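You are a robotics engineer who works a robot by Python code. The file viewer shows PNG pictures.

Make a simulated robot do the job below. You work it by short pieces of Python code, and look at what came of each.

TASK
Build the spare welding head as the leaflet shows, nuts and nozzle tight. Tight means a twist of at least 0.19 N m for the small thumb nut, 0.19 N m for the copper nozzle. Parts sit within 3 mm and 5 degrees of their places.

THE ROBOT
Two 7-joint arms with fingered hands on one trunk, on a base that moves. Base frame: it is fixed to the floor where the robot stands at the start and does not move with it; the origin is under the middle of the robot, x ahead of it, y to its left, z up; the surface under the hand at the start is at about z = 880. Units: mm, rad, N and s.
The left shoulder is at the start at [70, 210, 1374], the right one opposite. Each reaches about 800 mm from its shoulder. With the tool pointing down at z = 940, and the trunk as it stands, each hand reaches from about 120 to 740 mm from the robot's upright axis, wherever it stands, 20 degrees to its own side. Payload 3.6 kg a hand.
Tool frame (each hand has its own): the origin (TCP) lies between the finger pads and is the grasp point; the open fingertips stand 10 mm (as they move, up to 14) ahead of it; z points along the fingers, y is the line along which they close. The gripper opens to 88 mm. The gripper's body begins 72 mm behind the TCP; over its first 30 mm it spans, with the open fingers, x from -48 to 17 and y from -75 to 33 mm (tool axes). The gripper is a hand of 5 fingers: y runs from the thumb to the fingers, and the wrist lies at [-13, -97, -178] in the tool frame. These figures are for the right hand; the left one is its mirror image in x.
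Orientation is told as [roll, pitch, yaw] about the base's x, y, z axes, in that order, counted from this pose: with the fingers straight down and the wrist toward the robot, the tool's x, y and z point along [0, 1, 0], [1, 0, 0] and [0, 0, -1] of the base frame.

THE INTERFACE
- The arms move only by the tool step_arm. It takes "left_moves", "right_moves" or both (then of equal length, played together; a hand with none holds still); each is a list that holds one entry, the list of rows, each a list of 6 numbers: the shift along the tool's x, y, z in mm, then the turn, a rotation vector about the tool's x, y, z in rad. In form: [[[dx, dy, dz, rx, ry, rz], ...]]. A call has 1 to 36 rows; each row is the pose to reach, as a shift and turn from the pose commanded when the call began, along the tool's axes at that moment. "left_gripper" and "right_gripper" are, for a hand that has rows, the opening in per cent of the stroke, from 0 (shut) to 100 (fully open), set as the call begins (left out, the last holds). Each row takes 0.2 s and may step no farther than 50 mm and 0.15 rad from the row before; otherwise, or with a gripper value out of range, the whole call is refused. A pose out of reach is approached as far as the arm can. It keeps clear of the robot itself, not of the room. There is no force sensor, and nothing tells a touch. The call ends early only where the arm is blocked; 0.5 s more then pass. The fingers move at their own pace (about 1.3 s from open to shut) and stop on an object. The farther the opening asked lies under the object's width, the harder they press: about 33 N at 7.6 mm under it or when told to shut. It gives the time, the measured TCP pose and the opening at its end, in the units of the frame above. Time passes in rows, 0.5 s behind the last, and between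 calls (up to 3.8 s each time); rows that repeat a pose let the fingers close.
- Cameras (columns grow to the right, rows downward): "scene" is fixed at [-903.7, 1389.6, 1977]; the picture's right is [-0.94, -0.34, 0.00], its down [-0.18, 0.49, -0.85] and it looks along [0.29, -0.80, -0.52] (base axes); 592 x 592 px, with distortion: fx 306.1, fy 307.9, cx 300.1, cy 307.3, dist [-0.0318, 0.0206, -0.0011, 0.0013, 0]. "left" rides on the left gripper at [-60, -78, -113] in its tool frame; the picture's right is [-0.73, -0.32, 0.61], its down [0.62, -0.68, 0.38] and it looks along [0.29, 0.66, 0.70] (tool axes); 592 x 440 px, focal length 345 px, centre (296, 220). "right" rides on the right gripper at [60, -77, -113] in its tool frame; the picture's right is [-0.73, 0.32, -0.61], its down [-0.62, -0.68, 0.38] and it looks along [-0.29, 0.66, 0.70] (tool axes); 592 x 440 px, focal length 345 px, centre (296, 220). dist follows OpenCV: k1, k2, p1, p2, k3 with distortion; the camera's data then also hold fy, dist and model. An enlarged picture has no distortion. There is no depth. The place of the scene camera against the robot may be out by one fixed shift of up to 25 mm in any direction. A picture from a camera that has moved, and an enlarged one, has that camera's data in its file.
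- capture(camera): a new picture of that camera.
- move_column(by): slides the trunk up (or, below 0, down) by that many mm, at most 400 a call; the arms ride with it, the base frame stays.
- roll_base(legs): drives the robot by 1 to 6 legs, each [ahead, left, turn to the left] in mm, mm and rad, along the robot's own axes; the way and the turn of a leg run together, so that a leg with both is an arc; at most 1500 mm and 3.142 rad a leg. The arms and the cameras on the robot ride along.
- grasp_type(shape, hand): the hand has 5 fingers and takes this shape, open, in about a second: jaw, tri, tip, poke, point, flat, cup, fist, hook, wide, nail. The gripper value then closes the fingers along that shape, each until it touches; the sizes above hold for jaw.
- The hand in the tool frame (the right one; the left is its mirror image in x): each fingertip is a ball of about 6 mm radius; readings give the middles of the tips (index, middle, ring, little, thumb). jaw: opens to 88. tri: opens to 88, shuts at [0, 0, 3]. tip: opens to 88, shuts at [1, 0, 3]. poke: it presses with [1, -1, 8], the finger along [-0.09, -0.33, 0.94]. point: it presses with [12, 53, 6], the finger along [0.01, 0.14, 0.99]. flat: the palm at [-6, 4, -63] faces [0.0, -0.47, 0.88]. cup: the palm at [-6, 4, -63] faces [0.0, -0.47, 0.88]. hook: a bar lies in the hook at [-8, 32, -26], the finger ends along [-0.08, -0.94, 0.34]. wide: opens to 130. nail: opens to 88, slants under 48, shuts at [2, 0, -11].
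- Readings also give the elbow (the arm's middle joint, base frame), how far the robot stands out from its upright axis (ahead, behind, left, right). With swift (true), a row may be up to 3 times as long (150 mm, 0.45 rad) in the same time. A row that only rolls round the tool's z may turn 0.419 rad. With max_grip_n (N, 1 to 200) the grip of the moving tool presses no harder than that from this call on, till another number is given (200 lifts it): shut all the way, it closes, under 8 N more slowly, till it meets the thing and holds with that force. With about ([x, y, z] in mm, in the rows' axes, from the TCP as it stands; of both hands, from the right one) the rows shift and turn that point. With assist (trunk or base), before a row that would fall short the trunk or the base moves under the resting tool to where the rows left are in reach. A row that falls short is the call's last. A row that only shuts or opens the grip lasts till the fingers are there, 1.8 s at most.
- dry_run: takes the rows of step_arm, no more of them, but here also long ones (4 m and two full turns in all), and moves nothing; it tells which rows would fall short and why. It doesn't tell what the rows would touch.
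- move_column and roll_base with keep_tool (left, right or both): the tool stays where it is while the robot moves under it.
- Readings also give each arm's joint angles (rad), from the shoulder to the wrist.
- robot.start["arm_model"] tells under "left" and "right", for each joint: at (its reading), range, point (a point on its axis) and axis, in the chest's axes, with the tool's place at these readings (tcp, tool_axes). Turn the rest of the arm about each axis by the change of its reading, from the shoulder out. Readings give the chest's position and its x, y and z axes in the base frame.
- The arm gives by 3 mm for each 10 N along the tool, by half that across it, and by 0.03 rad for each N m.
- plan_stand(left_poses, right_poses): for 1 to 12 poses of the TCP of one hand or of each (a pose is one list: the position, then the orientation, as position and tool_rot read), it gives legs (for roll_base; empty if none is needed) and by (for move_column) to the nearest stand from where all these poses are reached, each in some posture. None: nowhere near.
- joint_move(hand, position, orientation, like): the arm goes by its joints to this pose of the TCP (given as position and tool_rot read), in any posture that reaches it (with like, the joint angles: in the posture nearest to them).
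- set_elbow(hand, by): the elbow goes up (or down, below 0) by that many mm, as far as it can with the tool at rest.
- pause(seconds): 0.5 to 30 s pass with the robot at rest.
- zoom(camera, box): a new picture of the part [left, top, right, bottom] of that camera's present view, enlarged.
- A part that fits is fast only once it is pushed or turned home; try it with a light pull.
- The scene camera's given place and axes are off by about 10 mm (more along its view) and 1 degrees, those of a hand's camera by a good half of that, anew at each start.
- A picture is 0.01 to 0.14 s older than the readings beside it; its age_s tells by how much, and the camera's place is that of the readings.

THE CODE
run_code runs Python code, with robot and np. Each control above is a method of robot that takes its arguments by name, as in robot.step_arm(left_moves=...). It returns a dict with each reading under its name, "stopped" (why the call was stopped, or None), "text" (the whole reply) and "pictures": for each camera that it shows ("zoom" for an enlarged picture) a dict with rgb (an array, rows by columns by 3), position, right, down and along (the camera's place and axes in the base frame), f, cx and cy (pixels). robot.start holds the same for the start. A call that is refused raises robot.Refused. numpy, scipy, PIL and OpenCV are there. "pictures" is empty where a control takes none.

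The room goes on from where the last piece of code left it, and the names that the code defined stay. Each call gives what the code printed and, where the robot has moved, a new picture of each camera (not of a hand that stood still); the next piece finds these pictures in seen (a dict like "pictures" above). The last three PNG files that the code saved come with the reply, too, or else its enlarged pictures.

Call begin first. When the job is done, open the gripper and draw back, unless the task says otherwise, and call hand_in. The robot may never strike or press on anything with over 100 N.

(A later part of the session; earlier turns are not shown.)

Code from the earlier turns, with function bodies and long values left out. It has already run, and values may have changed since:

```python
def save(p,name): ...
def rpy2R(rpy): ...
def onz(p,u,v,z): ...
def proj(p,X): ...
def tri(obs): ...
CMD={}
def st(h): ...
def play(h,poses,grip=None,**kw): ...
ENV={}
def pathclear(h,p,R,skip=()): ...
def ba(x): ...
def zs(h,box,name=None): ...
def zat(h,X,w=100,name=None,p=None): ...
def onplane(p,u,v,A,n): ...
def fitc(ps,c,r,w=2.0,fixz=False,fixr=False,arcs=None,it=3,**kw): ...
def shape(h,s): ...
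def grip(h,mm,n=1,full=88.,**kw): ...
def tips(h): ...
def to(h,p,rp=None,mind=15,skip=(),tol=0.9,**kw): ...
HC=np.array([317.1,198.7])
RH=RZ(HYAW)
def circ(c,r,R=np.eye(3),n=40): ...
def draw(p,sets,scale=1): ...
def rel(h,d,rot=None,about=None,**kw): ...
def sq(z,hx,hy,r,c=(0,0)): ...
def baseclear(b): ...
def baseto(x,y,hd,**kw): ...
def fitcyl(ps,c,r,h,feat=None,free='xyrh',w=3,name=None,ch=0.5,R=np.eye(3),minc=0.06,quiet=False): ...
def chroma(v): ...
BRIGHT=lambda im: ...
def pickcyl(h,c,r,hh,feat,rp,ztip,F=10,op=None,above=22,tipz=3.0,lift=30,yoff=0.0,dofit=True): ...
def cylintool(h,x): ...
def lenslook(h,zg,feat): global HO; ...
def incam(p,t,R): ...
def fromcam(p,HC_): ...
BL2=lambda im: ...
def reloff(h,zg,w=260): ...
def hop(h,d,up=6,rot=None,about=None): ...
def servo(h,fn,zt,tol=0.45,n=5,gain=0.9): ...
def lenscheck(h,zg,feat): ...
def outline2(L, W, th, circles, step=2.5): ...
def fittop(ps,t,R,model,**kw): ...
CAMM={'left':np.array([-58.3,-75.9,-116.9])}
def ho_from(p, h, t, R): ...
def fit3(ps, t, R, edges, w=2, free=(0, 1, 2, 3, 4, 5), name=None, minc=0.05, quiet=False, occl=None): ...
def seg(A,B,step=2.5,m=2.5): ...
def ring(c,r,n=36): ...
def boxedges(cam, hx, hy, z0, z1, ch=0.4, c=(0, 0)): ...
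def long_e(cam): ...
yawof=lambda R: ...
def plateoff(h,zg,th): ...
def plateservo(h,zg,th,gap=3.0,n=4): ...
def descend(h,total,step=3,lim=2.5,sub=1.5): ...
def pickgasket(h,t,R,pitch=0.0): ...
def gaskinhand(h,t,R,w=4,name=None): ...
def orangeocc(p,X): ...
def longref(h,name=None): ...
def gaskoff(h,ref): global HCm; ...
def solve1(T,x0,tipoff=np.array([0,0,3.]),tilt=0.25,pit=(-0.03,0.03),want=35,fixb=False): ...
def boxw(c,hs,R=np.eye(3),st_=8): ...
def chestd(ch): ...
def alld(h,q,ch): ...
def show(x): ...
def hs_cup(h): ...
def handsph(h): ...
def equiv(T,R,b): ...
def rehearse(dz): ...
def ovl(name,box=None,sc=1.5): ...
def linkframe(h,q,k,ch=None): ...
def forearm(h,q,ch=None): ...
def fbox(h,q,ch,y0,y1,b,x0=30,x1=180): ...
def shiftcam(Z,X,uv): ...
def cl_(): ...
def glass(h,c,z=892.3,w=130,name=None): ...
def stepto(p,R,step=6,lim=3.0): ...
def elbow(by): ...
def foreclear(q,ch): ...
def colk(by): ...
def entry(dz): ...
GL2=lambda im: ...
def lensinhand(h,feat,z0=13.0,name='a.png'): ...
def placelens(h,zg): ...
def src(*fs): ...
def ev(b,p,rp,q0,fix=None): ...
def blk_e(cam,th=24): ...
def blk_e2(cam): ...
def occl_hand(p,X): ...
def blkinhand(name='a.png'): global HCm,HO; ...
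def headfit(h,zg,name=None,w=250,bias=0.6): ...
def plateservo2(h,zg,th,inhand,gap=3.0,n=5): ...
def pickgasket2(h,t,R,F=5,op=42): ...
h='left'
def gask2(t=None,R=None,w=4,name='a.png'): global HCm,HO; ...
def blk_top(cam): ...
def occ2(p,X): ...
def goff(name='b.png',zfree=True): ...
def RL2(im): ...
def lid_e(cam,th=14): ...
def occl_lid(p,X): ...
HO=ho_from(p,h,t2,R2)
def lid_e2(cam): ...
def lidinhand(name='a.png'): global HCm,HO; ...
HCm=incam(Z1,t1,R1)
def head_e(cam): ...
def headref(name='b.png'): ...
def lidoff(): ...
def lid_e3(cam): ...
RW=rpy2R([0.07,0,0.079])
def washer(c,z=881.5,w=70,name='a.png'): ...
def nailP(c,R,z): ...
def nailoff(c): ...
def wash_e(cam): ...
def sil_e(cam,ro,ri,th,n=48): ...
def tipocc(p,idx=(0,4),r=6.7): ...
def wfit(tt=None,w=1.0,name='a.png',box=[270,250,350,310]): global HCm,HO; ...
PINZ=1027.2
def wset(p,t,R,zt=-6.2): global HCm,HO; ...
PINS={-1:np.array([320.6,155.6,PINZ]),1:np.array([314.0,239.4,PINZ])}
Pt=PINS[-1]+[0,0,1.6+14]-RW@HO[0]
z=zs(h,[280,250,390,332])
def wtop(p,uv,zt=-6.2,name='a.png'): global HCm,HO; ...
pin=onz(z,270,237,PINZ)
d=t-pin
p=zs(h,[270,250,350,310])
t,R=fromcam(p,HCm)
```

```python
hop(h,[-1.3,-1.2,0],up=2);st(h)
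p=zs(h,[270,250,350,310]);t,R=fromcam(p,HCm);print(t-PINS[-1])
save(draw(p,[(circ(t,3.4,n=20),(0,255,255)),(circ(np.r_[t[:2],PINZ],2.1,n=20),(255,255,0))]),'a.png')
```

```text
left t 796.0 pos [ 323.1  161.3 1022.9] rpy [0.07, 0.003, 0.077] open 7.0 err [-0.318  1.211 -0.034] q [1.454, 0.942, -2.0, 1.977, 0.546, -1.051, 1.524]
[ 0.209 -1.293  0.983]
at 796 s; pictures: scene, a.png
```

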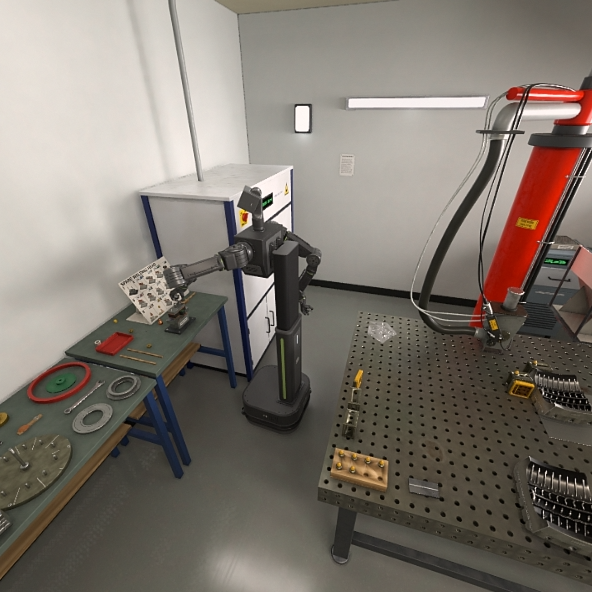

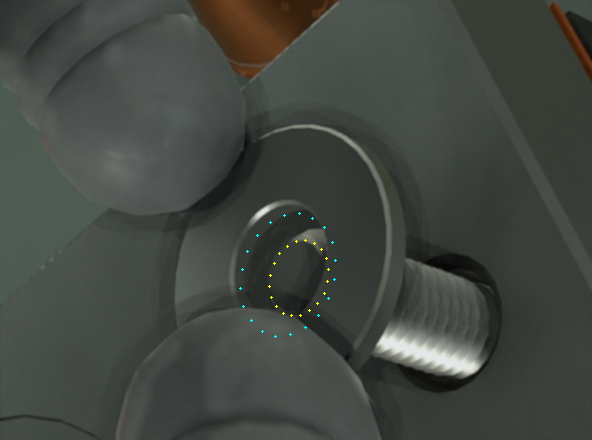

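```python
rel(h,[0,0,-5],step=1.3);st(h)
p=zs(h,[270,250,350,310],'a.png')
```

```text
left t 797.1 pos [ 323.5  160.9 1018. ] rpy [0.07, 0.003, 0.077] open 6.9 err [0.082 0.811 0.066] q [1.442, 0.937, -2.0, 1.965, 0.536, -1.044, 1.527]
at 797 s; pictures: scene, left, a.png
```

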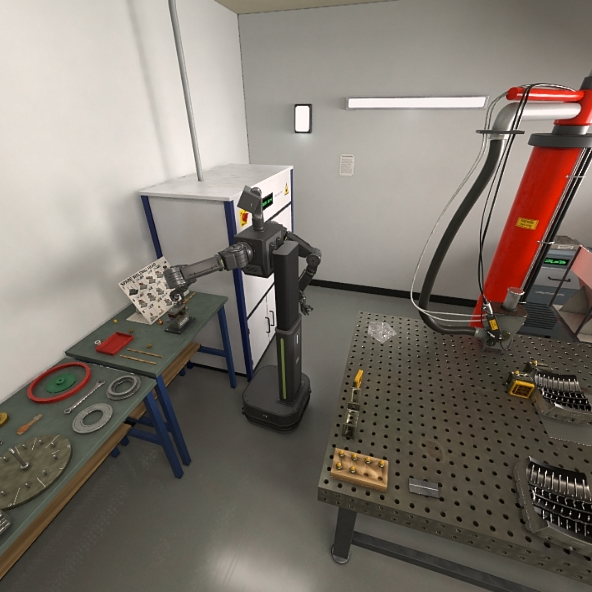

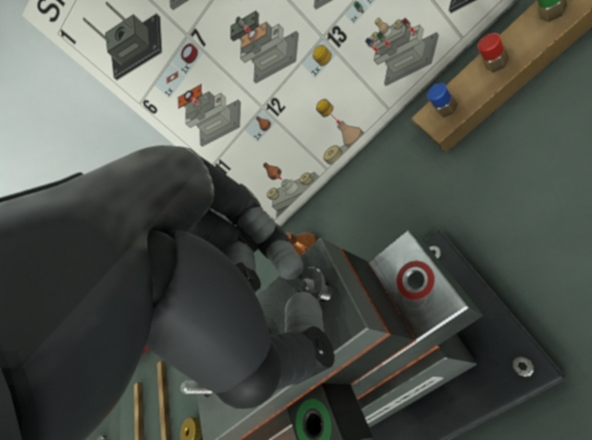

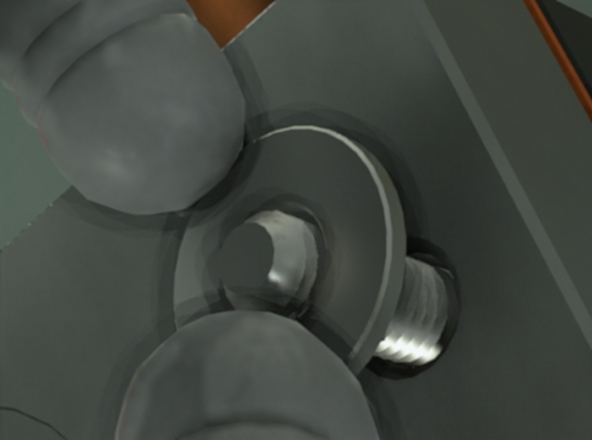

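```python
descend(h,4,step=4,sub=1.5)
grip(h,24,n=3,max_grip_n=200)
rel(h,[0,0,22],step=6)
rel(h,[0,0,30],step=15)
zat(h,PINS[-1]-[0,0,10],90,'a.png');st(h)
```

```text
z 1014.2 err [-0.2 -0.2  0.3] drot [-0.     0.003 -0.002] open 7.0
left t 801.9 pos [ 322.9  160.1 1065.1] rpy [0.07, 0.003, 0.079] open 24.6 err [-0.518  0.011 -0.834] q [1.529, 0.984, -1.965, 2.044, 0.639, -1.105, 1.457]
at 802 s; pictures: scene, left, a.png
```

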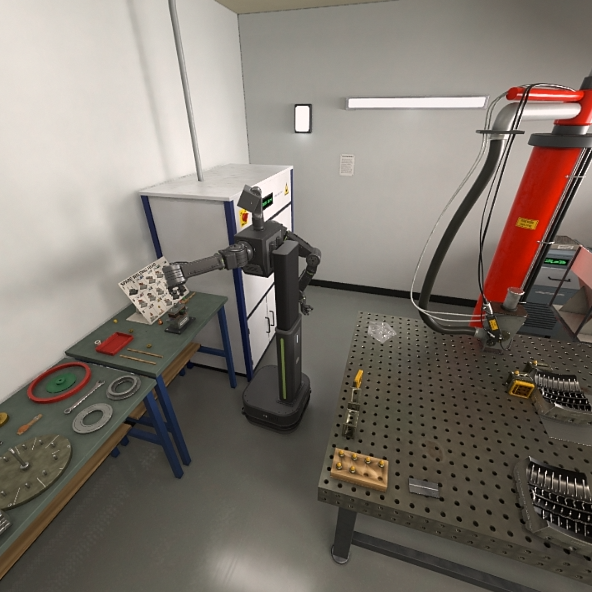

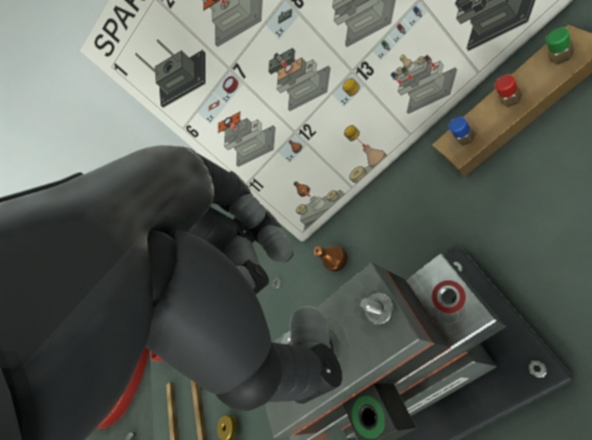

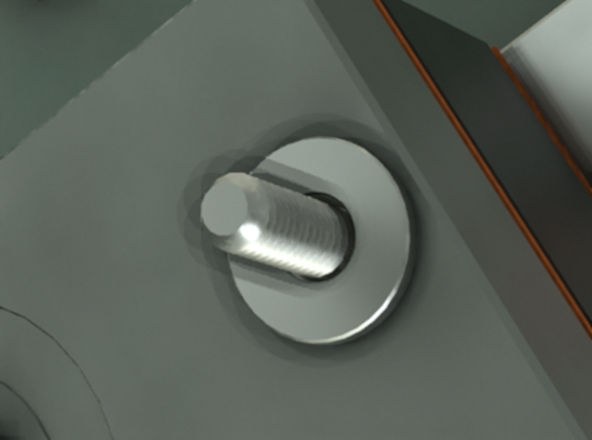

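```python
ENV['head']=(np.array([317,198.7,959.]),RH,np.array([26,52,79.]))
ENV['lug']=(np.r_[HC,983]+RH@[-36,0,0],RH,np.array([12,12,12.]))
to(h,[320,200,1080],[0,0,0.079],tol=None)
baseto(-140,-10,0)
WA1=np.array([470.6,318.6,881.5]);RW=rpy2R([0,0,0.0])
to(h,[470,330,1060],RW,tol=None)
print(pathclear(h,[470,320,876],RW))
to(h,[474,312,915],RW,mind=None,tol=None,step=25,grip=26/0.88)
c=washer(WA1,w=90)
```

```text
left t 802.9 pos [ 320.8  200.  1079.8] rpy [-0.002, -0.001, 0.08] open 24.6 err [ 0.8  0.  -0.2] q [1.555, 1.148, -1.948, 2.058, 0.703, -0.97, 1.337]
base [-134.9, -10.0, 0.003] [-139.9, -8.5, 1374.6]
left t 806.2 pos [ 472.1  331.1 1060.1] rpy [-0.004, 0.001, -0.004] open 24.6 err [2.1 1.1 0.1] q [1.518, 0.972, -1.951, 1.452, 1.096, -0.616, 0.808]
{'leaf': (41, 4), 'wall': (283, 4), 'cab': (435, 39), 'head': (25, 11), 'table': (-13, 1), 'gus1': (134, 4), 'gus2': (356, 11), 'plate': (37, 11), 'clutter': (-14, 2), 'lug': (84, 11)}
left t 808.0 pos [475.1 312.8 914.1] rpy [-0.004, 0.001, -0.004] open 26.7 err [ 1.1  0.8 -0.9] q [1.204, 0.728, -1.953, 1.084, 0.908, -0.363, 0.99]
washer [472.01 316.83 881.5    8.  ] 0.011 [472.04 316.84 881.5    3.4 ] 0.001
at 808 s; pictures: scene, right, left, a.png
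```

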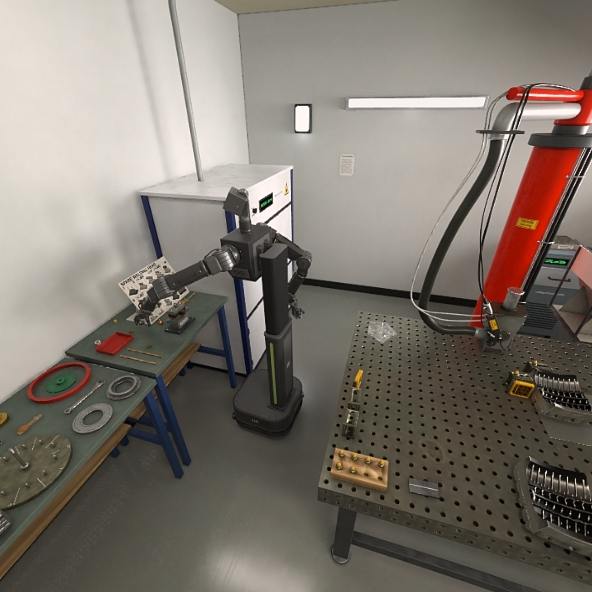

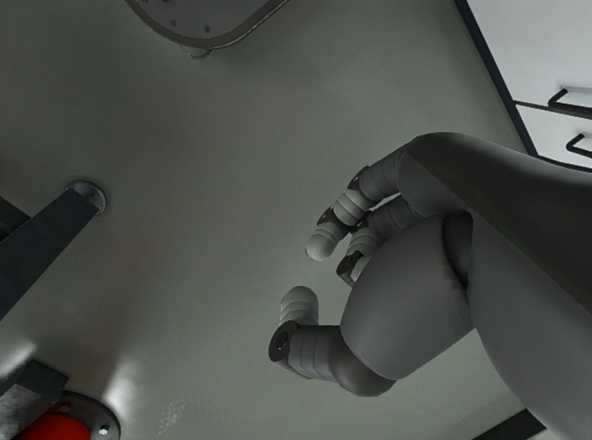

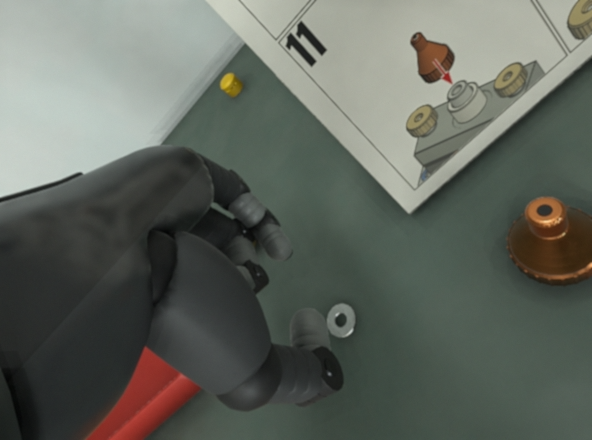

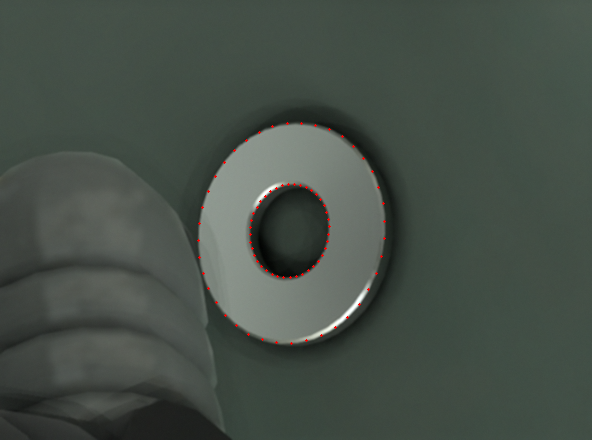

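```python
P11=zs(h,[370,20,570,169],'b.png');NZ1=zs(h,[472,185,592,295],'c.png')
to(h,nailP(c,RW,884),RW,mind=None,step=8)
for i in range(3):
    d=nailoff(c)
    if np.linalg.norm(d[:2])<0.6: break
    hop(h,[0.9*d[0],0.9*d[1],0],up=3)
rel(h,[0,0,-6],step=3);st(h);d=nailoff(c)
rel(h,[0,0,873.2-CMD[h][0][2]],step=2.5);st(h)
d=nailoff(c)
play(h,[CMD[h]]*4,grip=0,max_grip_n=5); st(h)
rel(h,[0,0,10],step=4);rel(h,[0,0,16],step=8);st(h)
p=zs(h,[270,250,350,310],'a.png');print(tips(h)[[0,4]])
```

```text
left t 810.6 pos [473.1 318.3 885.6] rpy [0.0, 0.001, -0.004] open 26.7 err [ 0.376 -0.532  1.6  ] q [1.14, 0.663, -1.977, 0.946, 0.946, -0.274, 0.965]
nailoff [-2.05  0.38 -7.33] 0.059 0.002
nailoff [ 0.42  0.01 -7.75] 0.049 0.002
left t 812.9 pos [470.2 319.3 878.8] rpy [0.0, 0.002, -0.004] open 26.7 err [-0.683  0.124  0.8  ] q [1.122, 0.658, -1.97, 0.929, 0.941, -0.262, 0.963]
nailoff [ 0.62 -0.36 -1.55] 0.049 0.003
left t 813.6 pos [471.7 319.2 874.6] rpy [-0.002, 0.001, -0.004] open 27.1 err [0.817 0.024 1.4  ] q [1.114, 0.646, -1.972, 0.908, 0.951, -0.253, 0.958]
nailoff [0.83 1.36 0.88] 0.047 0.002
left t 815.1 pos [470.8 317.9 874.6] rpy [-0.002, 0.001, -0.004] open 11.9 err [-0.083 -1.276  1.4  ] q [1.114, 0.646, -1.97, 0.908, 0.949, -0.253, 0.958]
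left t 817.4 pos [470.4 319.  899.8] rpy [0.0, 0.002, -0.004] open 8.9 err [-0.483 -0.176  0.6  ] q [1.159, 0.714, -1.943, 1.03, 0.906, -0.323, 0.976]
[[ -2.7   9.  -10.1]
 [ -2.2 -13.9 -11.6]]
at 817 s; pictures: scene, left, b.png, c.png, a.png
```

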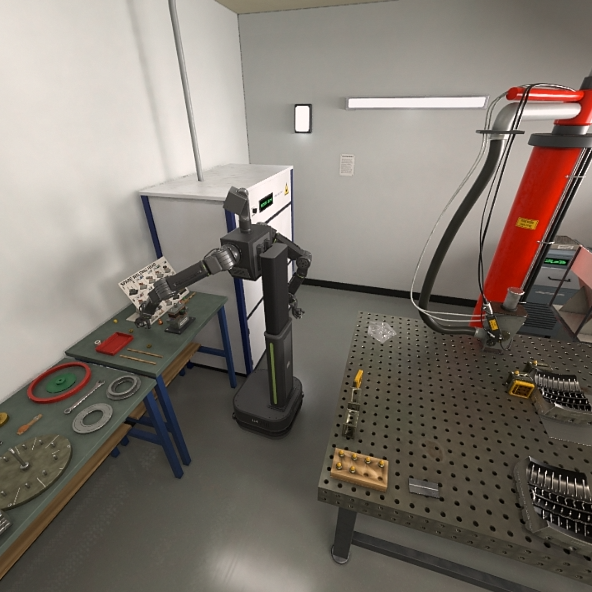

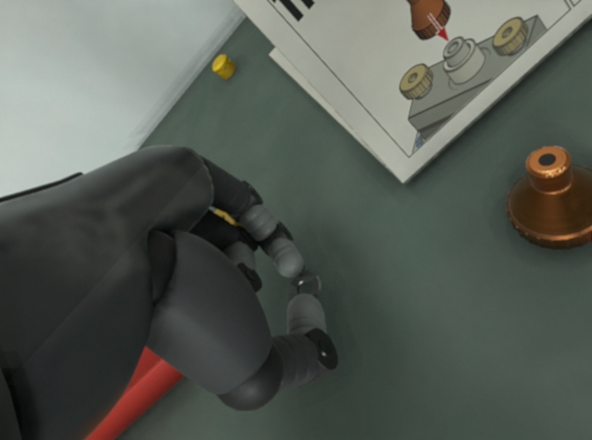

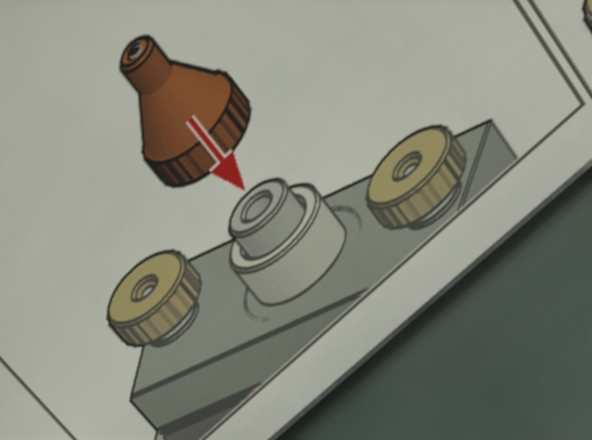

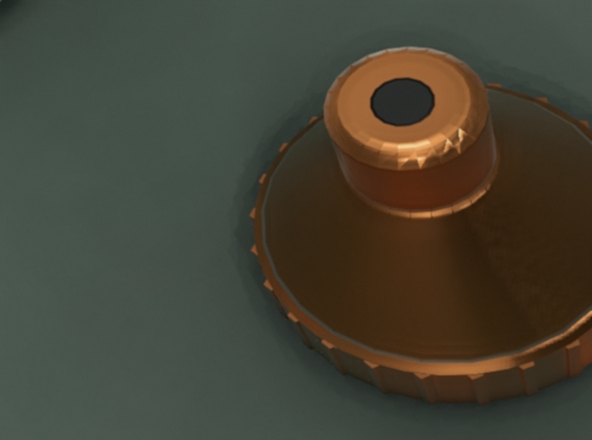

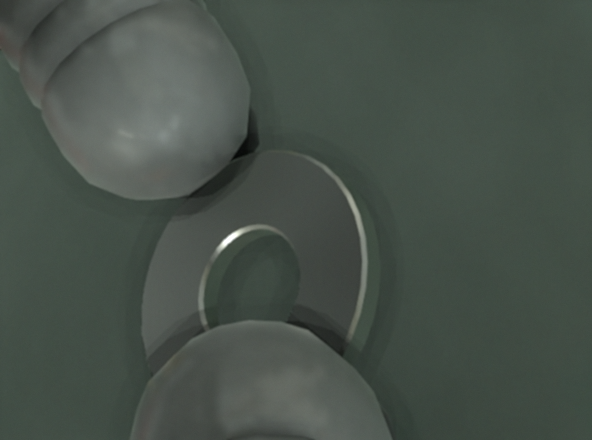

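```python
t,R=wtop(p,(250,285))
RW=rpy2R([0,0,0.0])
to(h,[470,325,1050],mind=None,step=20,tol=None)
Pt=PINS[1]+[0,0,1.6+14]-RW@HO[0]
to(h,[Pt[0],Pt[1],1050],mind=None,step=20,tol=None)
to(h,Pt,mind=None,step=8,tol=None)
p=zs(h,[270,250,350,310]);t,R=wtop(p,proj(p,fromcam(p,HCm)[0]))
z=zs(h,[280,250,390,332]);save(draw(z,[(circ(PINS[1],2.1,n=20),(255,0,255)),(circ(t,3.4,n=20),(0,255,255))]),'b.png')
```

```text
fit3 [467.39 317.21 905.46] rot [-0.031  0.038 -0.001] med 0.076 42
in tool [-2.28 -3.52 -6.2 ]
left t 819.6 pos [ 468.7  325.4 1050.4] rpy [0.0, -0.001, -0.004] open 8.5 err [-1.3  0.4  0.4] q [1.517, 0.967, -1.962, 1.471, 1.054, -0.614, 0.859]
left t 822.0 pos [ 316.5  241.1 1051.1] rpy [0.001, -0.002, -0.003] open 7.8 err [-1.015 -0.581  1.1  ] q [1.384, 1.187, -1.904, 2.18, 0.513, -0.981, 1.4]
left t 822.9 pos [ 316.   241.4 1036.8] rpy [0.0, -0.001, -0.003] open 7.8 err [-1.515 -0.281  0.199] q [1.349, 1.171, -1.908, 2.154, 0.475, -0.962, 1.422]
fit3 [ 313.47  238.33 1043.38] rot [-0.034  0.043 -0.005] med 0.046 41
in tool [-2.62 -3.9  -6.2 ]
at 823 s; pictures: scene, left, a.png, b.png
```

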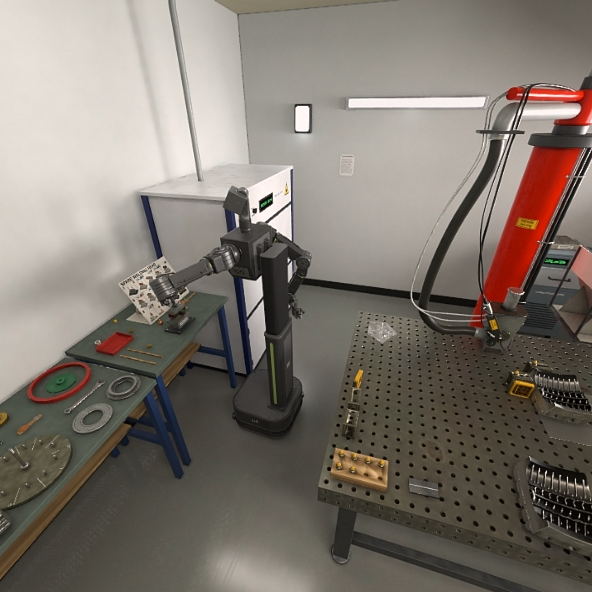

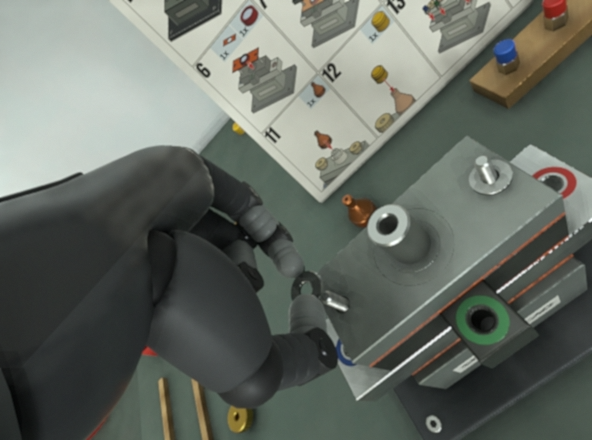

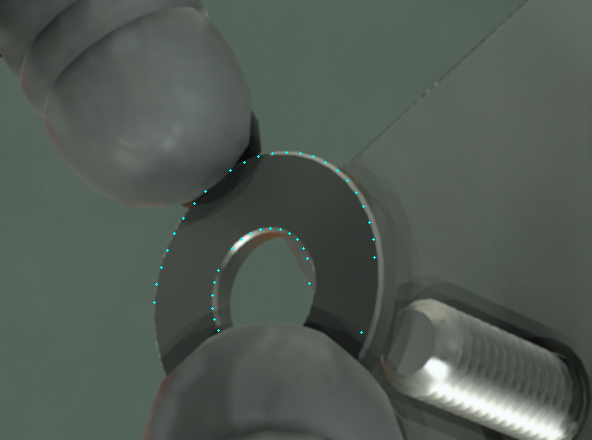

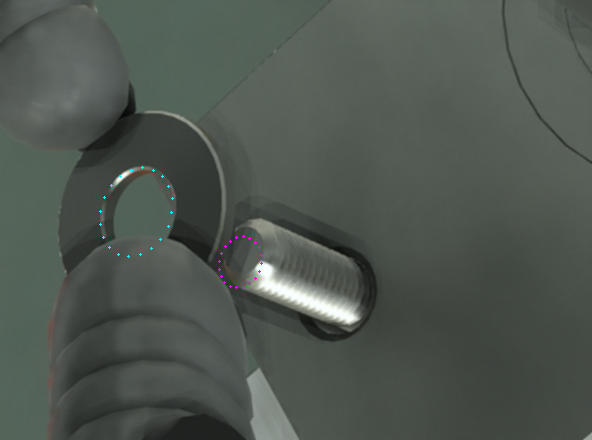

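```python
t=wset(p,t,R,zt=-5.1)
pin=onz(z,243,254,PINZ);d=t-pin;print('pin',pin,'d',d)
rel(h,[-d[0],-d[1],-(d[2]-1.6-2.0)],step=3);st(h)
p=zs(h,[270,250,350,310]);t,R=fromcam(p,HCm);print(t-pin)
save(draw(p,[(circ(t,3.4,n=20),(0,255,255)),(circ(np.r_[t[:2],PINZ],2.1,n=20),(255,255,0))]),'a.png')
```

```text
set [-2.07 -3.18 -5.1 ]
pin [ 314.456  238.852 1027.2  ] d [-0.267  0.031 15.079]
left t 824.1 pos [ 315.5  241.9 1024. ] rpy [0.001, -0.001, -0.003] open 7.8 err [-2.282  0.25  -1.121] q [1.316, 1.157, -1.911, 2.128, 0.438, -0.944, 1.443]
[-1.518  0.498  4.101]
at 824 s; pictures: scene, left, a.png
```

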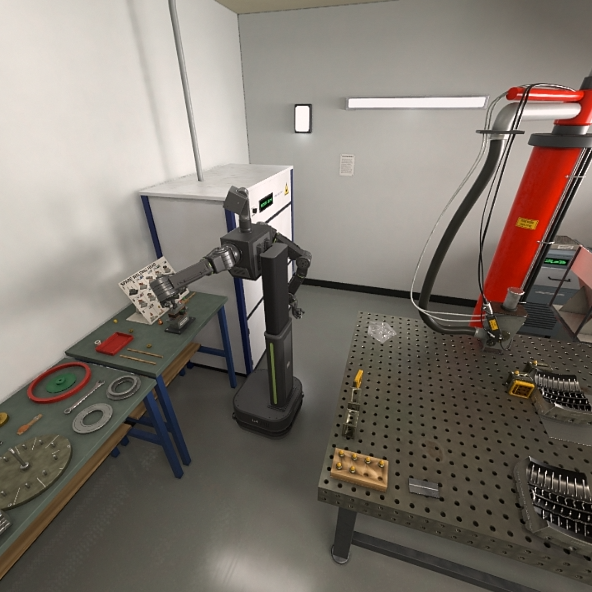

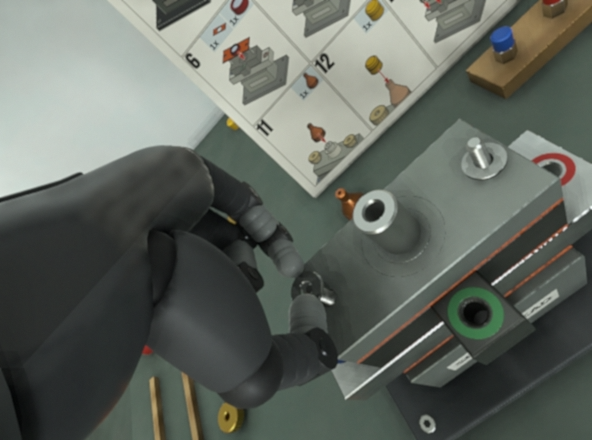

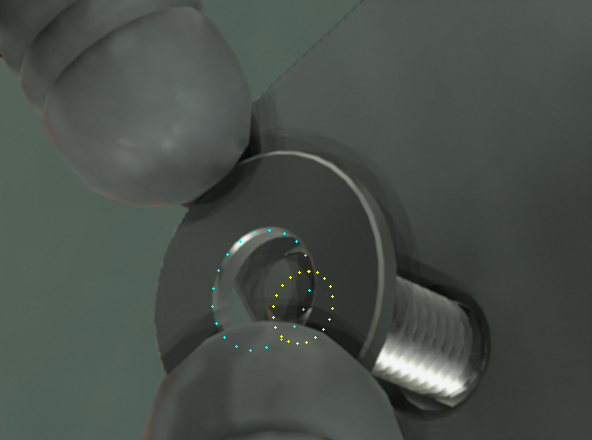

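```python
hop(h,[1.0,-0.4,-1.5],up=2);st(h)
p=zs(h,[270,250,350,310]);t,R=fromcam(p,HCm);print(t-pin)
save(draw(p,[(circ(t,3.4,n=20),(0,255,255)),(circ(t-[0,0,1.6],2.1,n=20),(255,255,0))]),'a.png')
```

```text
left t 825.6 pos [ 317.6  240.7 1023.2] rpy [0.001, -0.001, -0.003] open 7.8 err [-1.182 -0.55  -0.421] q [1.312, 1.152, -1.908, 2.124, 0.438, -0.946, 1.445]
[-0.4   -0.989  1.53 ]
at 826 s; pictures: scene, a.png
```

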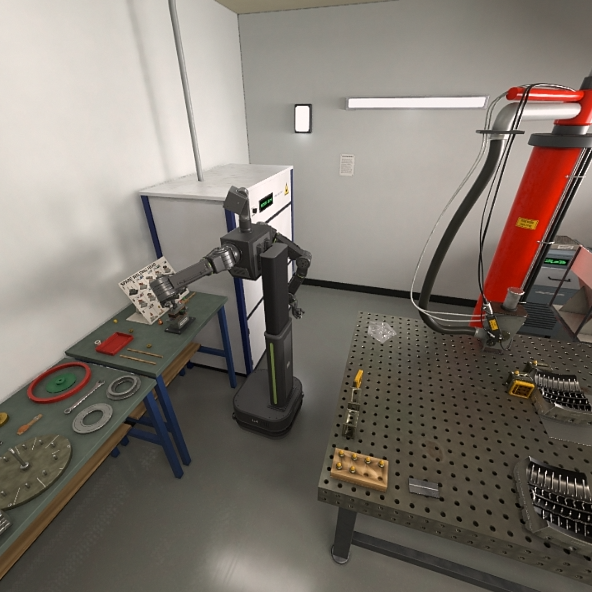

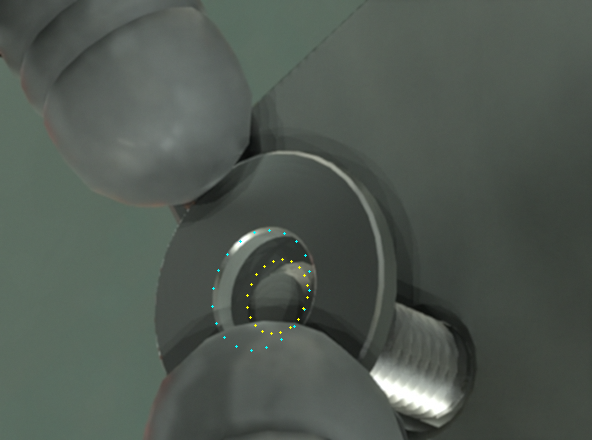

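```python
rel(h,[-0.2,0.2,-5],step=1.3);st(h)
p=zs(h,[270,250,350,310],'a.png')
```

```text
left t 826.9 pos [ 317.4  242.6 1020.3] rpy [0.0, -0.001, -0.003] open 7.9 err [-1.182  1.15   1.679] q [1.3, 1.147, -1.909, 2.112, 0.424, -0.935, 1.45]
at 827 s; pictures: scene, left, a.png
```

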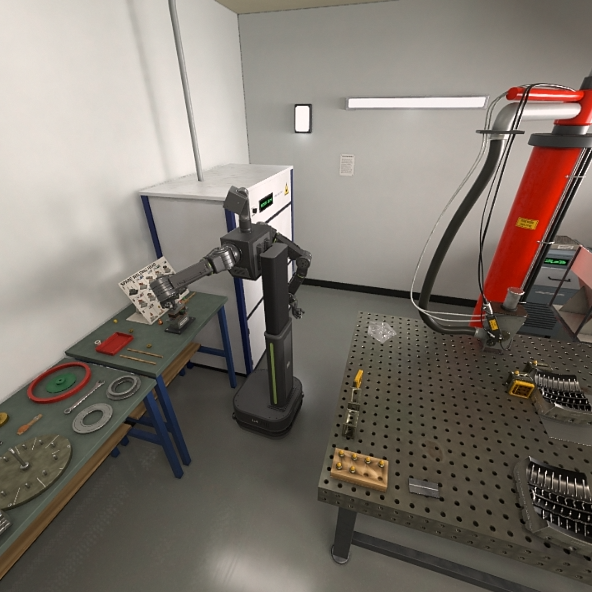

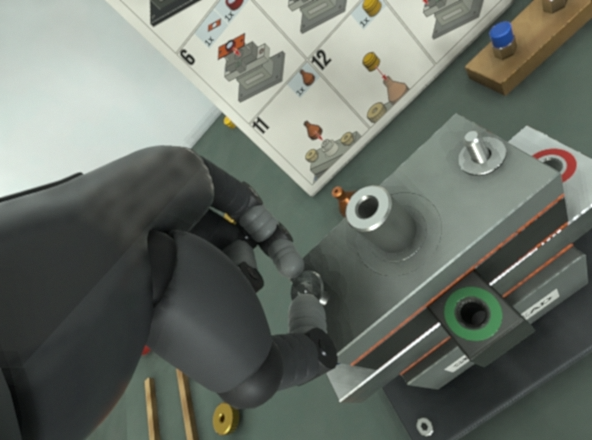

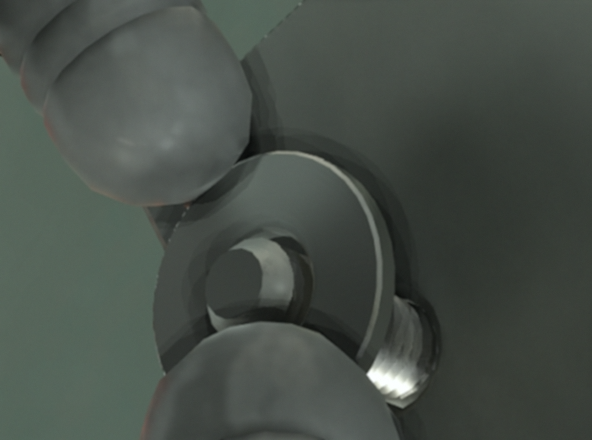

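```python
descend(h,4,step=4,sub=1.5)
grip(h,24,n=3,max_grip_n=200)
rel(h,[0,0,22],step=6)
rel(h,[0,5,35],step=15)
to(h,[335,265,1075],[0,0,0.0],mind=None,tol=None)
zat(h,PINS[1]-[0,0,10],90,'a.png')
shape(h,'tri');grip(h,38,n=1)
to(h,[335,420,1050],[0,0,-0.1],tol=None)
to(h,[345,435,930],[0,0,-0.1],mind=None,tol=None)
N1=zat(h,[339,436,885],90,'b.png')
to(h,[300,410,905],[0,0,-0.1],mind=None,tol=None,step=15)
N2=zat(h,[339,436,885],70,'c.png')
```

```text
z 1014.7 err [-1.5  1.2  0.1] drot [ 0.001 -0.001 -0.003] open 7.9
left t 832.6 pos [ 333.3  264.4 1076.3] rpy [0.0, -0.001, -0.003] open 24.8 err [-1.7 -0.6  1.3] q [1.457, 1.239, -1.885, 2.14, 0.651, -0.935, 1.26]
left t 837.0 pos [ 335.5  419.8 1049.9] rpy [0.006, 0.0, -0.101] open 37.2 err [ 0.5 -0.2 -0.1] q [1.433, 1.471, -1.906, 1.803, 1.108, -0.51, 0.499]
left t 839.1 pos [344.  434.  933.5] rpy [0.006, 0.0, -0.101] open 37.2 err [-1.  -1.   3.5] q [1.199, 1.225, -2.004, 1.449, 0.874, -0.176, 0.771]
left t 841.3 pos [299.4 411.2 906.5] rpy [0.006, 0.0, -0.101] open 37.2 err [-0.6  1.2  1.5] q [0.803, 1.288, -1.634, 1.588, 0.391, -0.258, 1.131]
at 841 s; pictures: scene, left, a.png, b.png, c.png
```

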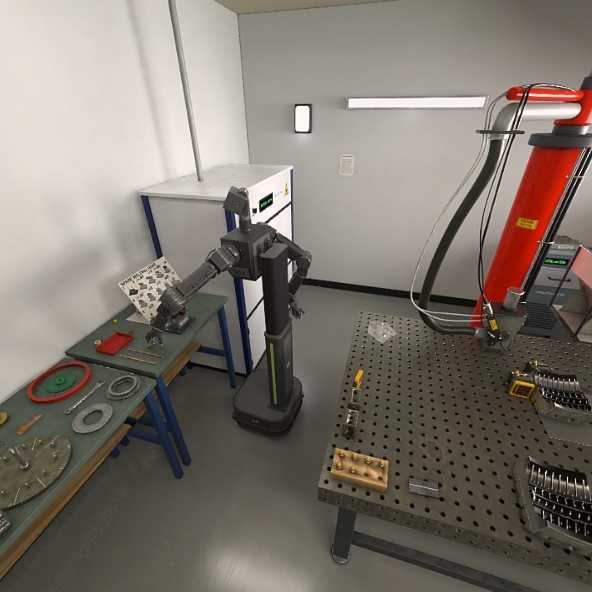

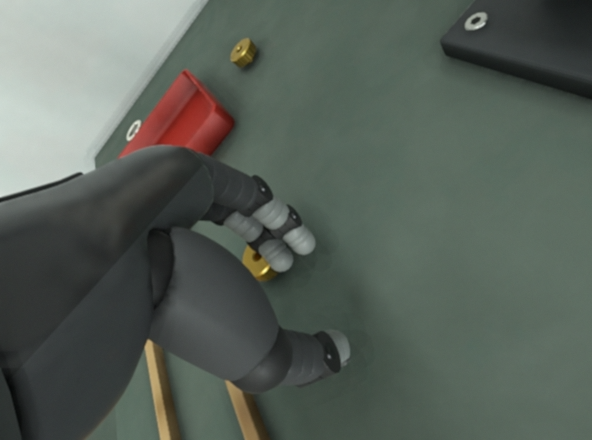

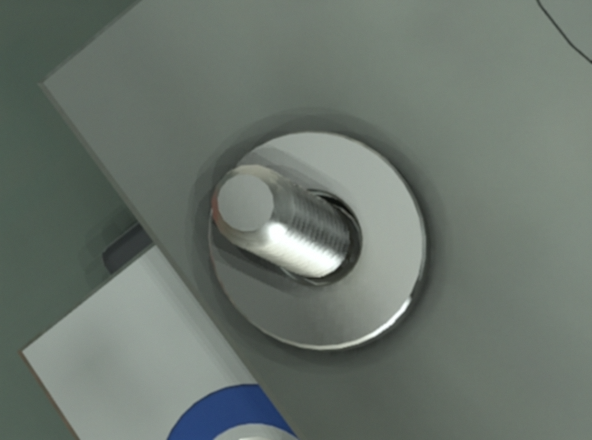

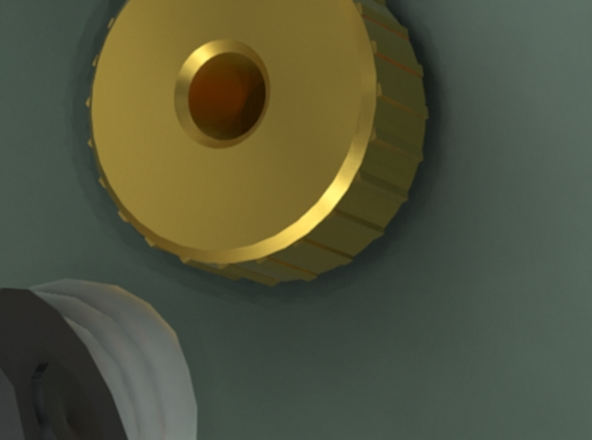

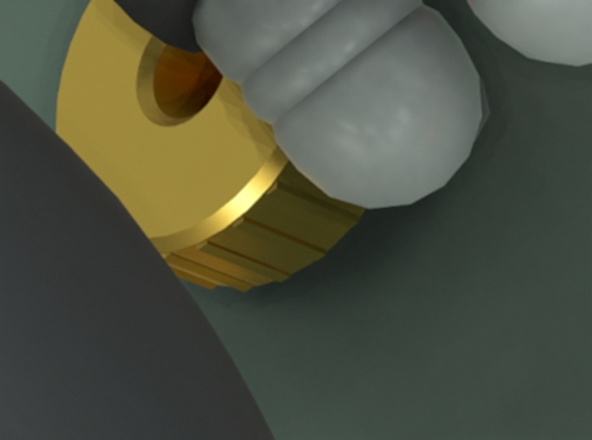

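```python
X,r_=tri([(N1,222,93),(N2,177,75)]);print(X,r_)
print(fitc([N1],X,4.0,w=1,fixz=True),fitc([N1],X,11.3,w=1.2,fixz=True))
to(h,[320,425,935],mind=None,tol=None,step=15)
to(h,[330,400,1060],tol=None)
baseto(-150,110,0)
to(h,[355,440,1050],[0,0,-0.1],tol=None)
to(h,[352,437,925],[0,0,-0.1],mind=None,tol=None)
N3=zat(h,X-[0,0,5],100,'a.png')
def GOLD(im): return np.log((im[...,0]+im[...,1]+20)/(2*im[...,2]+20))
x=fitcyl([N1,N3],[X[0],X[1],880],12,10,GOLD,free='xyzrh',w=3,name='b.png',ch=0.6)
```

```text
[345.321 430.173 895.383] [0.78 0.78]
(array([345.151, 430.99 , 895.383,   3.992]), 0.056, [63]) (array([344.956, 430.938, 895.383,  11.596]), 0.003, [37])
left t 842.4 pos [318.5 425.7 934.8] rpy [0.006, 0.0, -0.101] open 37.2 err [-1.5  0.7 -0.2] q [1.026, 1.312, -1.801, 1.578, 0.693, -0.246, 0.876]
left t 843.8 pos [ 327.3  400.2 1061.9] rpy [0.006, 0.0, -0.101] open 37.2 err [-2.7  0.2  1.9] q [1.286, 1.492, -1.721, 1.892, 1.031, -0.583, 0.581]
base [-154.3, 110.1, 0.004] [-153.8, 114.8, 1375.6]
left t 846.9 pos [ 356.7  438.5 1051.3] rpy [0.004, 0.001, -0.097] open 37.2 err [ 1.7 -1.5  1.3] q [1.248, 1.255, -1.669, 1.881, 0.826, -0.724, 0.873]
left t 848.2 pos [352.5 435.5 924.6] rpy [0.001, 0.002, -0.1] open 37.2 err [ 0.5 -1.5 -0.4] q [0.988, 1.072, -1.696, 1.604, 0.49, -0.506, 1.126]
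cyl [391.62 458.04 793.11] r 19.63 h 15.58 tilt [0. 0.] med 0.185 [47, 60]
at 848 s; pictures: scene, right, left, a.png, b.png
```

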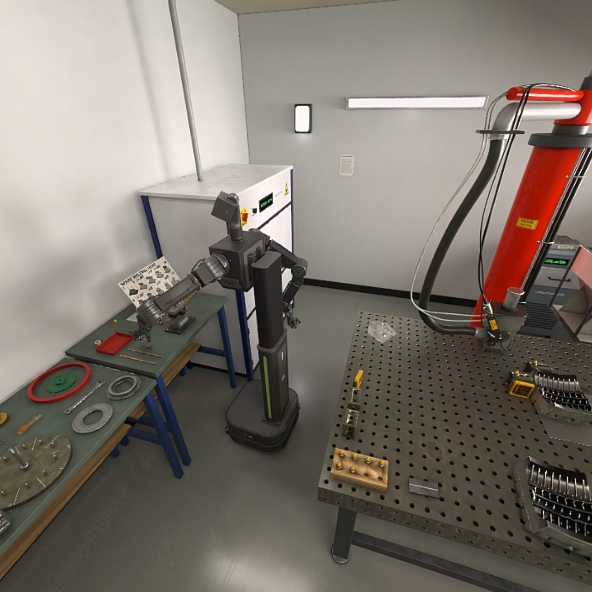

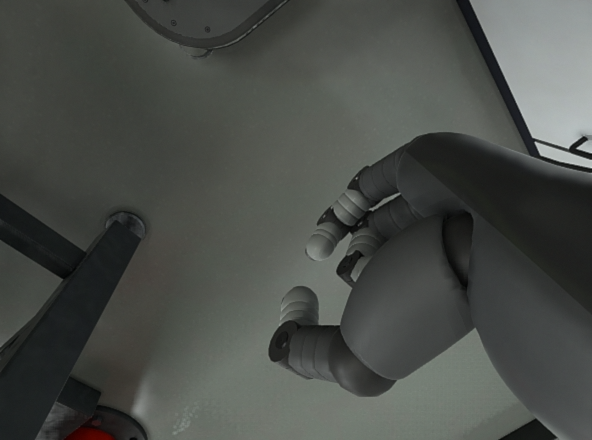

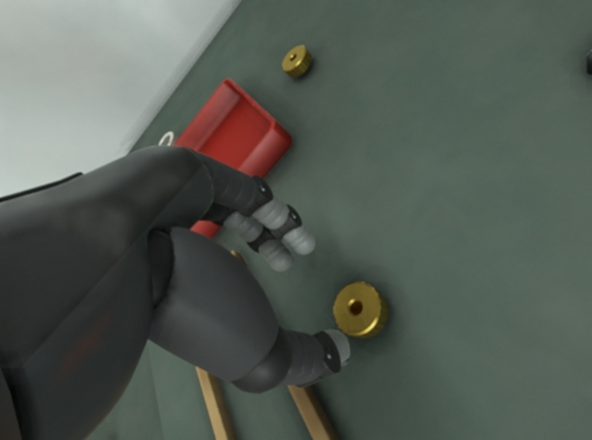

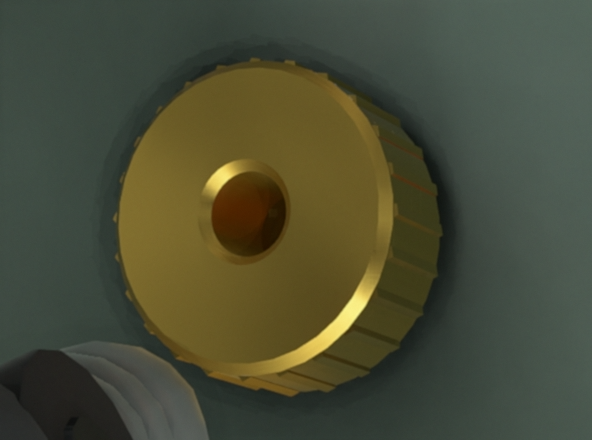

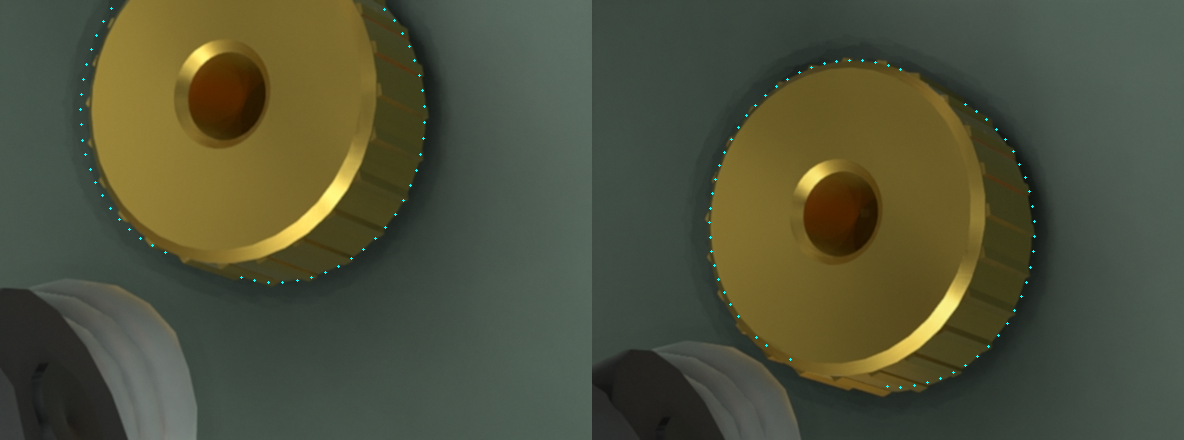

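```python
NF=zs(h,[272,42,322,79],'a.png')
to(h,[350,432,925],[0,0,-1.0],mind=None,tol=None)
N4=zat(h,X-[0,0,5],100,'b.png')
u4=proj(N4,X);print(u4)
print(fitc([N1,N3,N4],X,4.0,w=1.5))
print(fitc([N1,N3,N4],X,11.4,w=1.0))
```

```text
left t 850.3 pos [350.  430.8 924.8] rpy [-0.002, 0.002, -1.0] open 37.2 err [ 0.  -1.2 -0.2] q [1.532, 0.813, -2.58, 1.279, 0.223, 0.428, 1.141]
[252.952 219.642]
(array([347.826, 431.856, 891.715,   3.42 ]), 0.07, [51, 41, 72])
(array([347.64 , 431.545, 892.762,  12.101]), 0.275, [19, 50, 61])
at 850 s; pictures: scene, left, a.png, b.png
```

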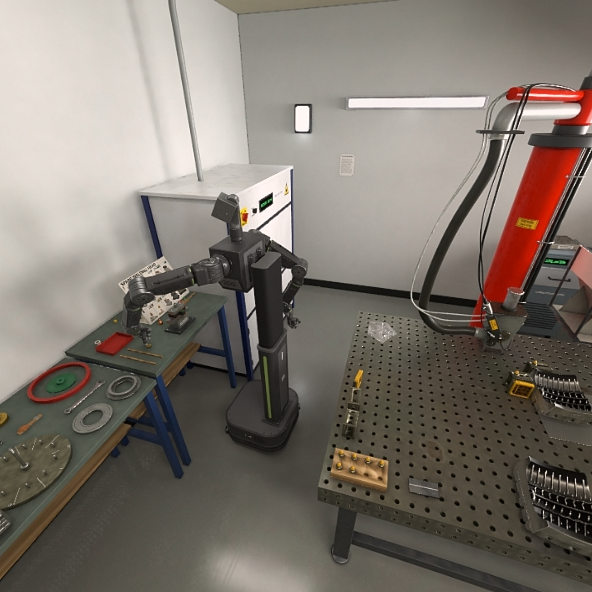

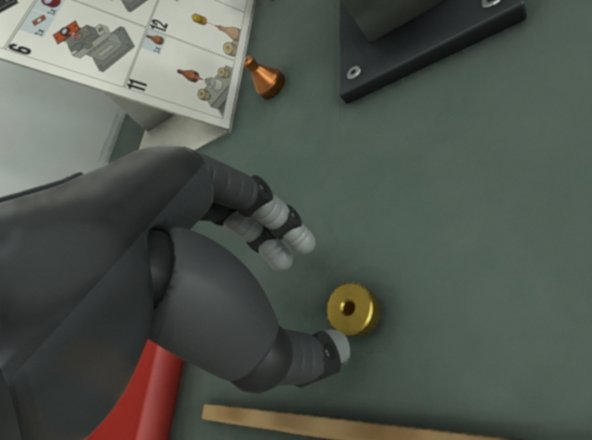

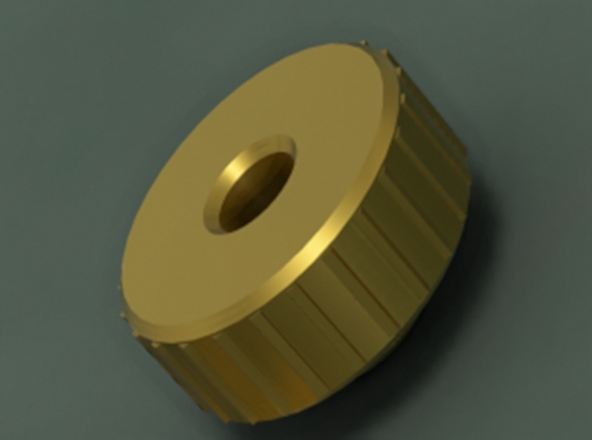

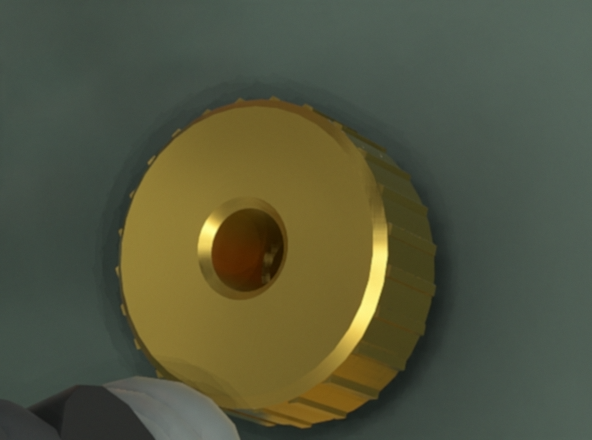

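```python
X,r_=tri([(N1,222,93),(N2,177,75),(N3,244,211),(N4,242,248)]);print(X,r_)
for pp in (N3,N4): print(fitcyl([pp],[X[0],X[1],884],12.1,9.5,GOLD,free='xyrh',w=2,ch=0.8))
to(h,[350,434,925],[0,0,-0.1],mind=None,tol=None,astep=0.08)
```

```text
[347.985 431.69  892.383] [1.29 0.83 0.79 0.15]
cyl [348.31 431.77 884.  ] r 13.09 h 8.53 tilt [0. 0.] med 0.052 [64]
[348.312 431.766 884.     13.089   8.526   0.      0.   ]
cyl [347.18 432.1  884.  ] r 12.97 h 8.95 tilt [0. 0.] med 0.044 [64]
[347.181 432.096 884.     12.966   8.951   0.      0.   ]
left t 853.9 pos [349.8 434.  925.2] rpy [-0.003, 0.002, -0.103] open 37.2 err [-0.2  0.   0.2] q [1.374, 1.007, -2.225, 1.634, 0.307, -0.433, 1.55]
at 854 s; pictures: scene, left
```

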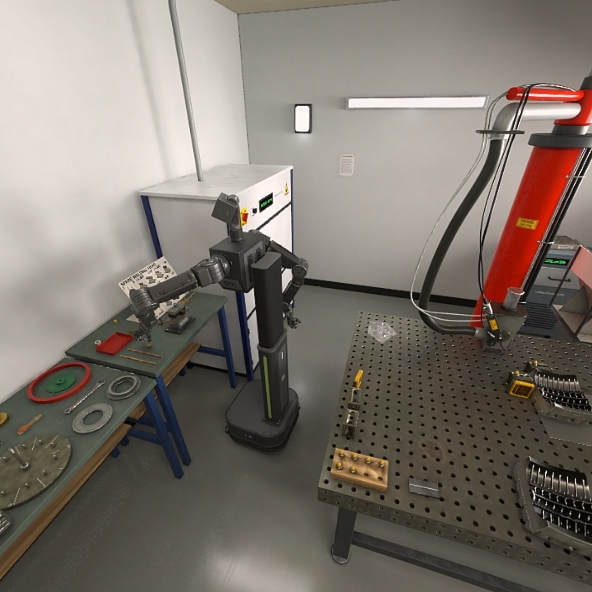

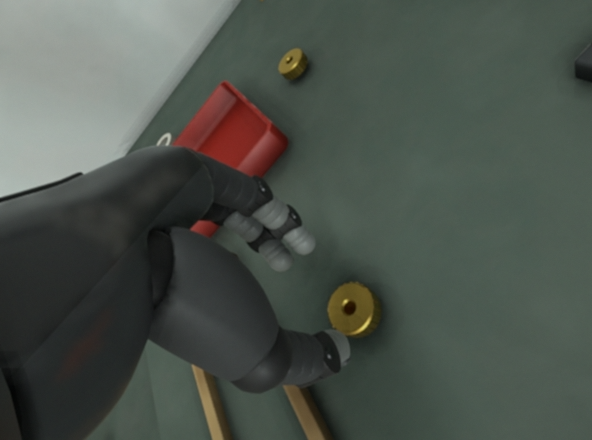

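```python
c=pickcyl(h,[347.8,431.8,884],13,9,GOLD,[0,0,-0.1],888.8,F=10,op=38,yoff=-1.5)
def nutinhand(name='a.png',t=None):
    global HO,HCm
    p=zs(h,[255,240,375,329]);Pc=p['position']-p['R']@CAMM[h]
    if t is None: t,R=fromcam(p,HCm)
    else: t=Pc+p['R']@t;R=p['R']@np.diag([1,-1,-1.])
    # t = centre of the top face
    ed=lambda cam:[sil_e(cam,12.9,3.2,9,n=72)[0][:2]+(GOLD,1),ring((0,0,0),4.3,30)+(None,1.0)]
    for w in (2.0,0.8): t,R=fit3([p],t,R,ed,w=w,free=(0,1,2,3,4),minc=0.04,occl=tipocc(p,(0,1,4),6.3),name=name,quiet=w>1)
    HO=ho_from(p,h,t,R);HCm=incam(p,t,R);print('in tool',HO[0].round(2),'axis',(-HO[1][:,2]).round(3));return p,t,R
p,t,R=nutinhand(t=np.array([0,-1.5,-1.3]))
```

```text
left t 854.5 pos [350.5 430.4 915.2] rpy [-0.003, 0.002, -0.103] open 37.2 err [ 1.207 -1.25   1.4  ] q [1.328, 0.99, -2.197, 1.604, 0.276, -0.429, 1.573]
cyl [347.33 431.42 884.  ] r 13.00 h 9.00 tilt [0. 0.] med 0.18 [59]
left t 856.4 pos [348.5 432.4 898.3] rpy [0.009, -0.002, -0.093] open 37.2 err [-0.319  1.126  0.5  ] q [1.257, 0.974, -2.15, 1.562, 0.222, -0.435, 1.604]
left t 857.2 pos [348.7 432.9 893.3] rpy [0.009, -0.002, -0.093] open 37.2 err [-0.119  1.626  1.5  ] q [1.237, 0.965, -2.138, 1.546, 0.209, -0.429, 1.613]
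left t 859.3 pos [348.2 433.3 892.9] rpy [0.009, -0.002, -0.093] open 15.6 err [-0.619  2.026  1.1  ] q [1.236, 0.965, -2.138, 1.546, 0.208, -0.429, 1.614]
[[-7.6, 13.1, 3.3], [7.1, 12.7, 3.6], [20.2, -5.0, -52.1], [29.9, -6.6, -56.7], [0.7, -17.0, 3.5]]
left t 860.6 pos [349.1 432.5 922.9] rpy [0.011, -0.002, -0.093] open 16.2 err [0.281 1.226 1.1  ] q [1.337, 1.014, -2.18, 1.641, 0.3, -0.466, 1.534]
fit3 [348.07 430.65 921.92] rot [0.077 0.028 1.477] med 0.092 65
in tool [-0.49 -0.74  0.88] axis [-0.039 -0.079  0.996]
at 861 s; pictures: scene, left, c.png, b.png, a.png
```

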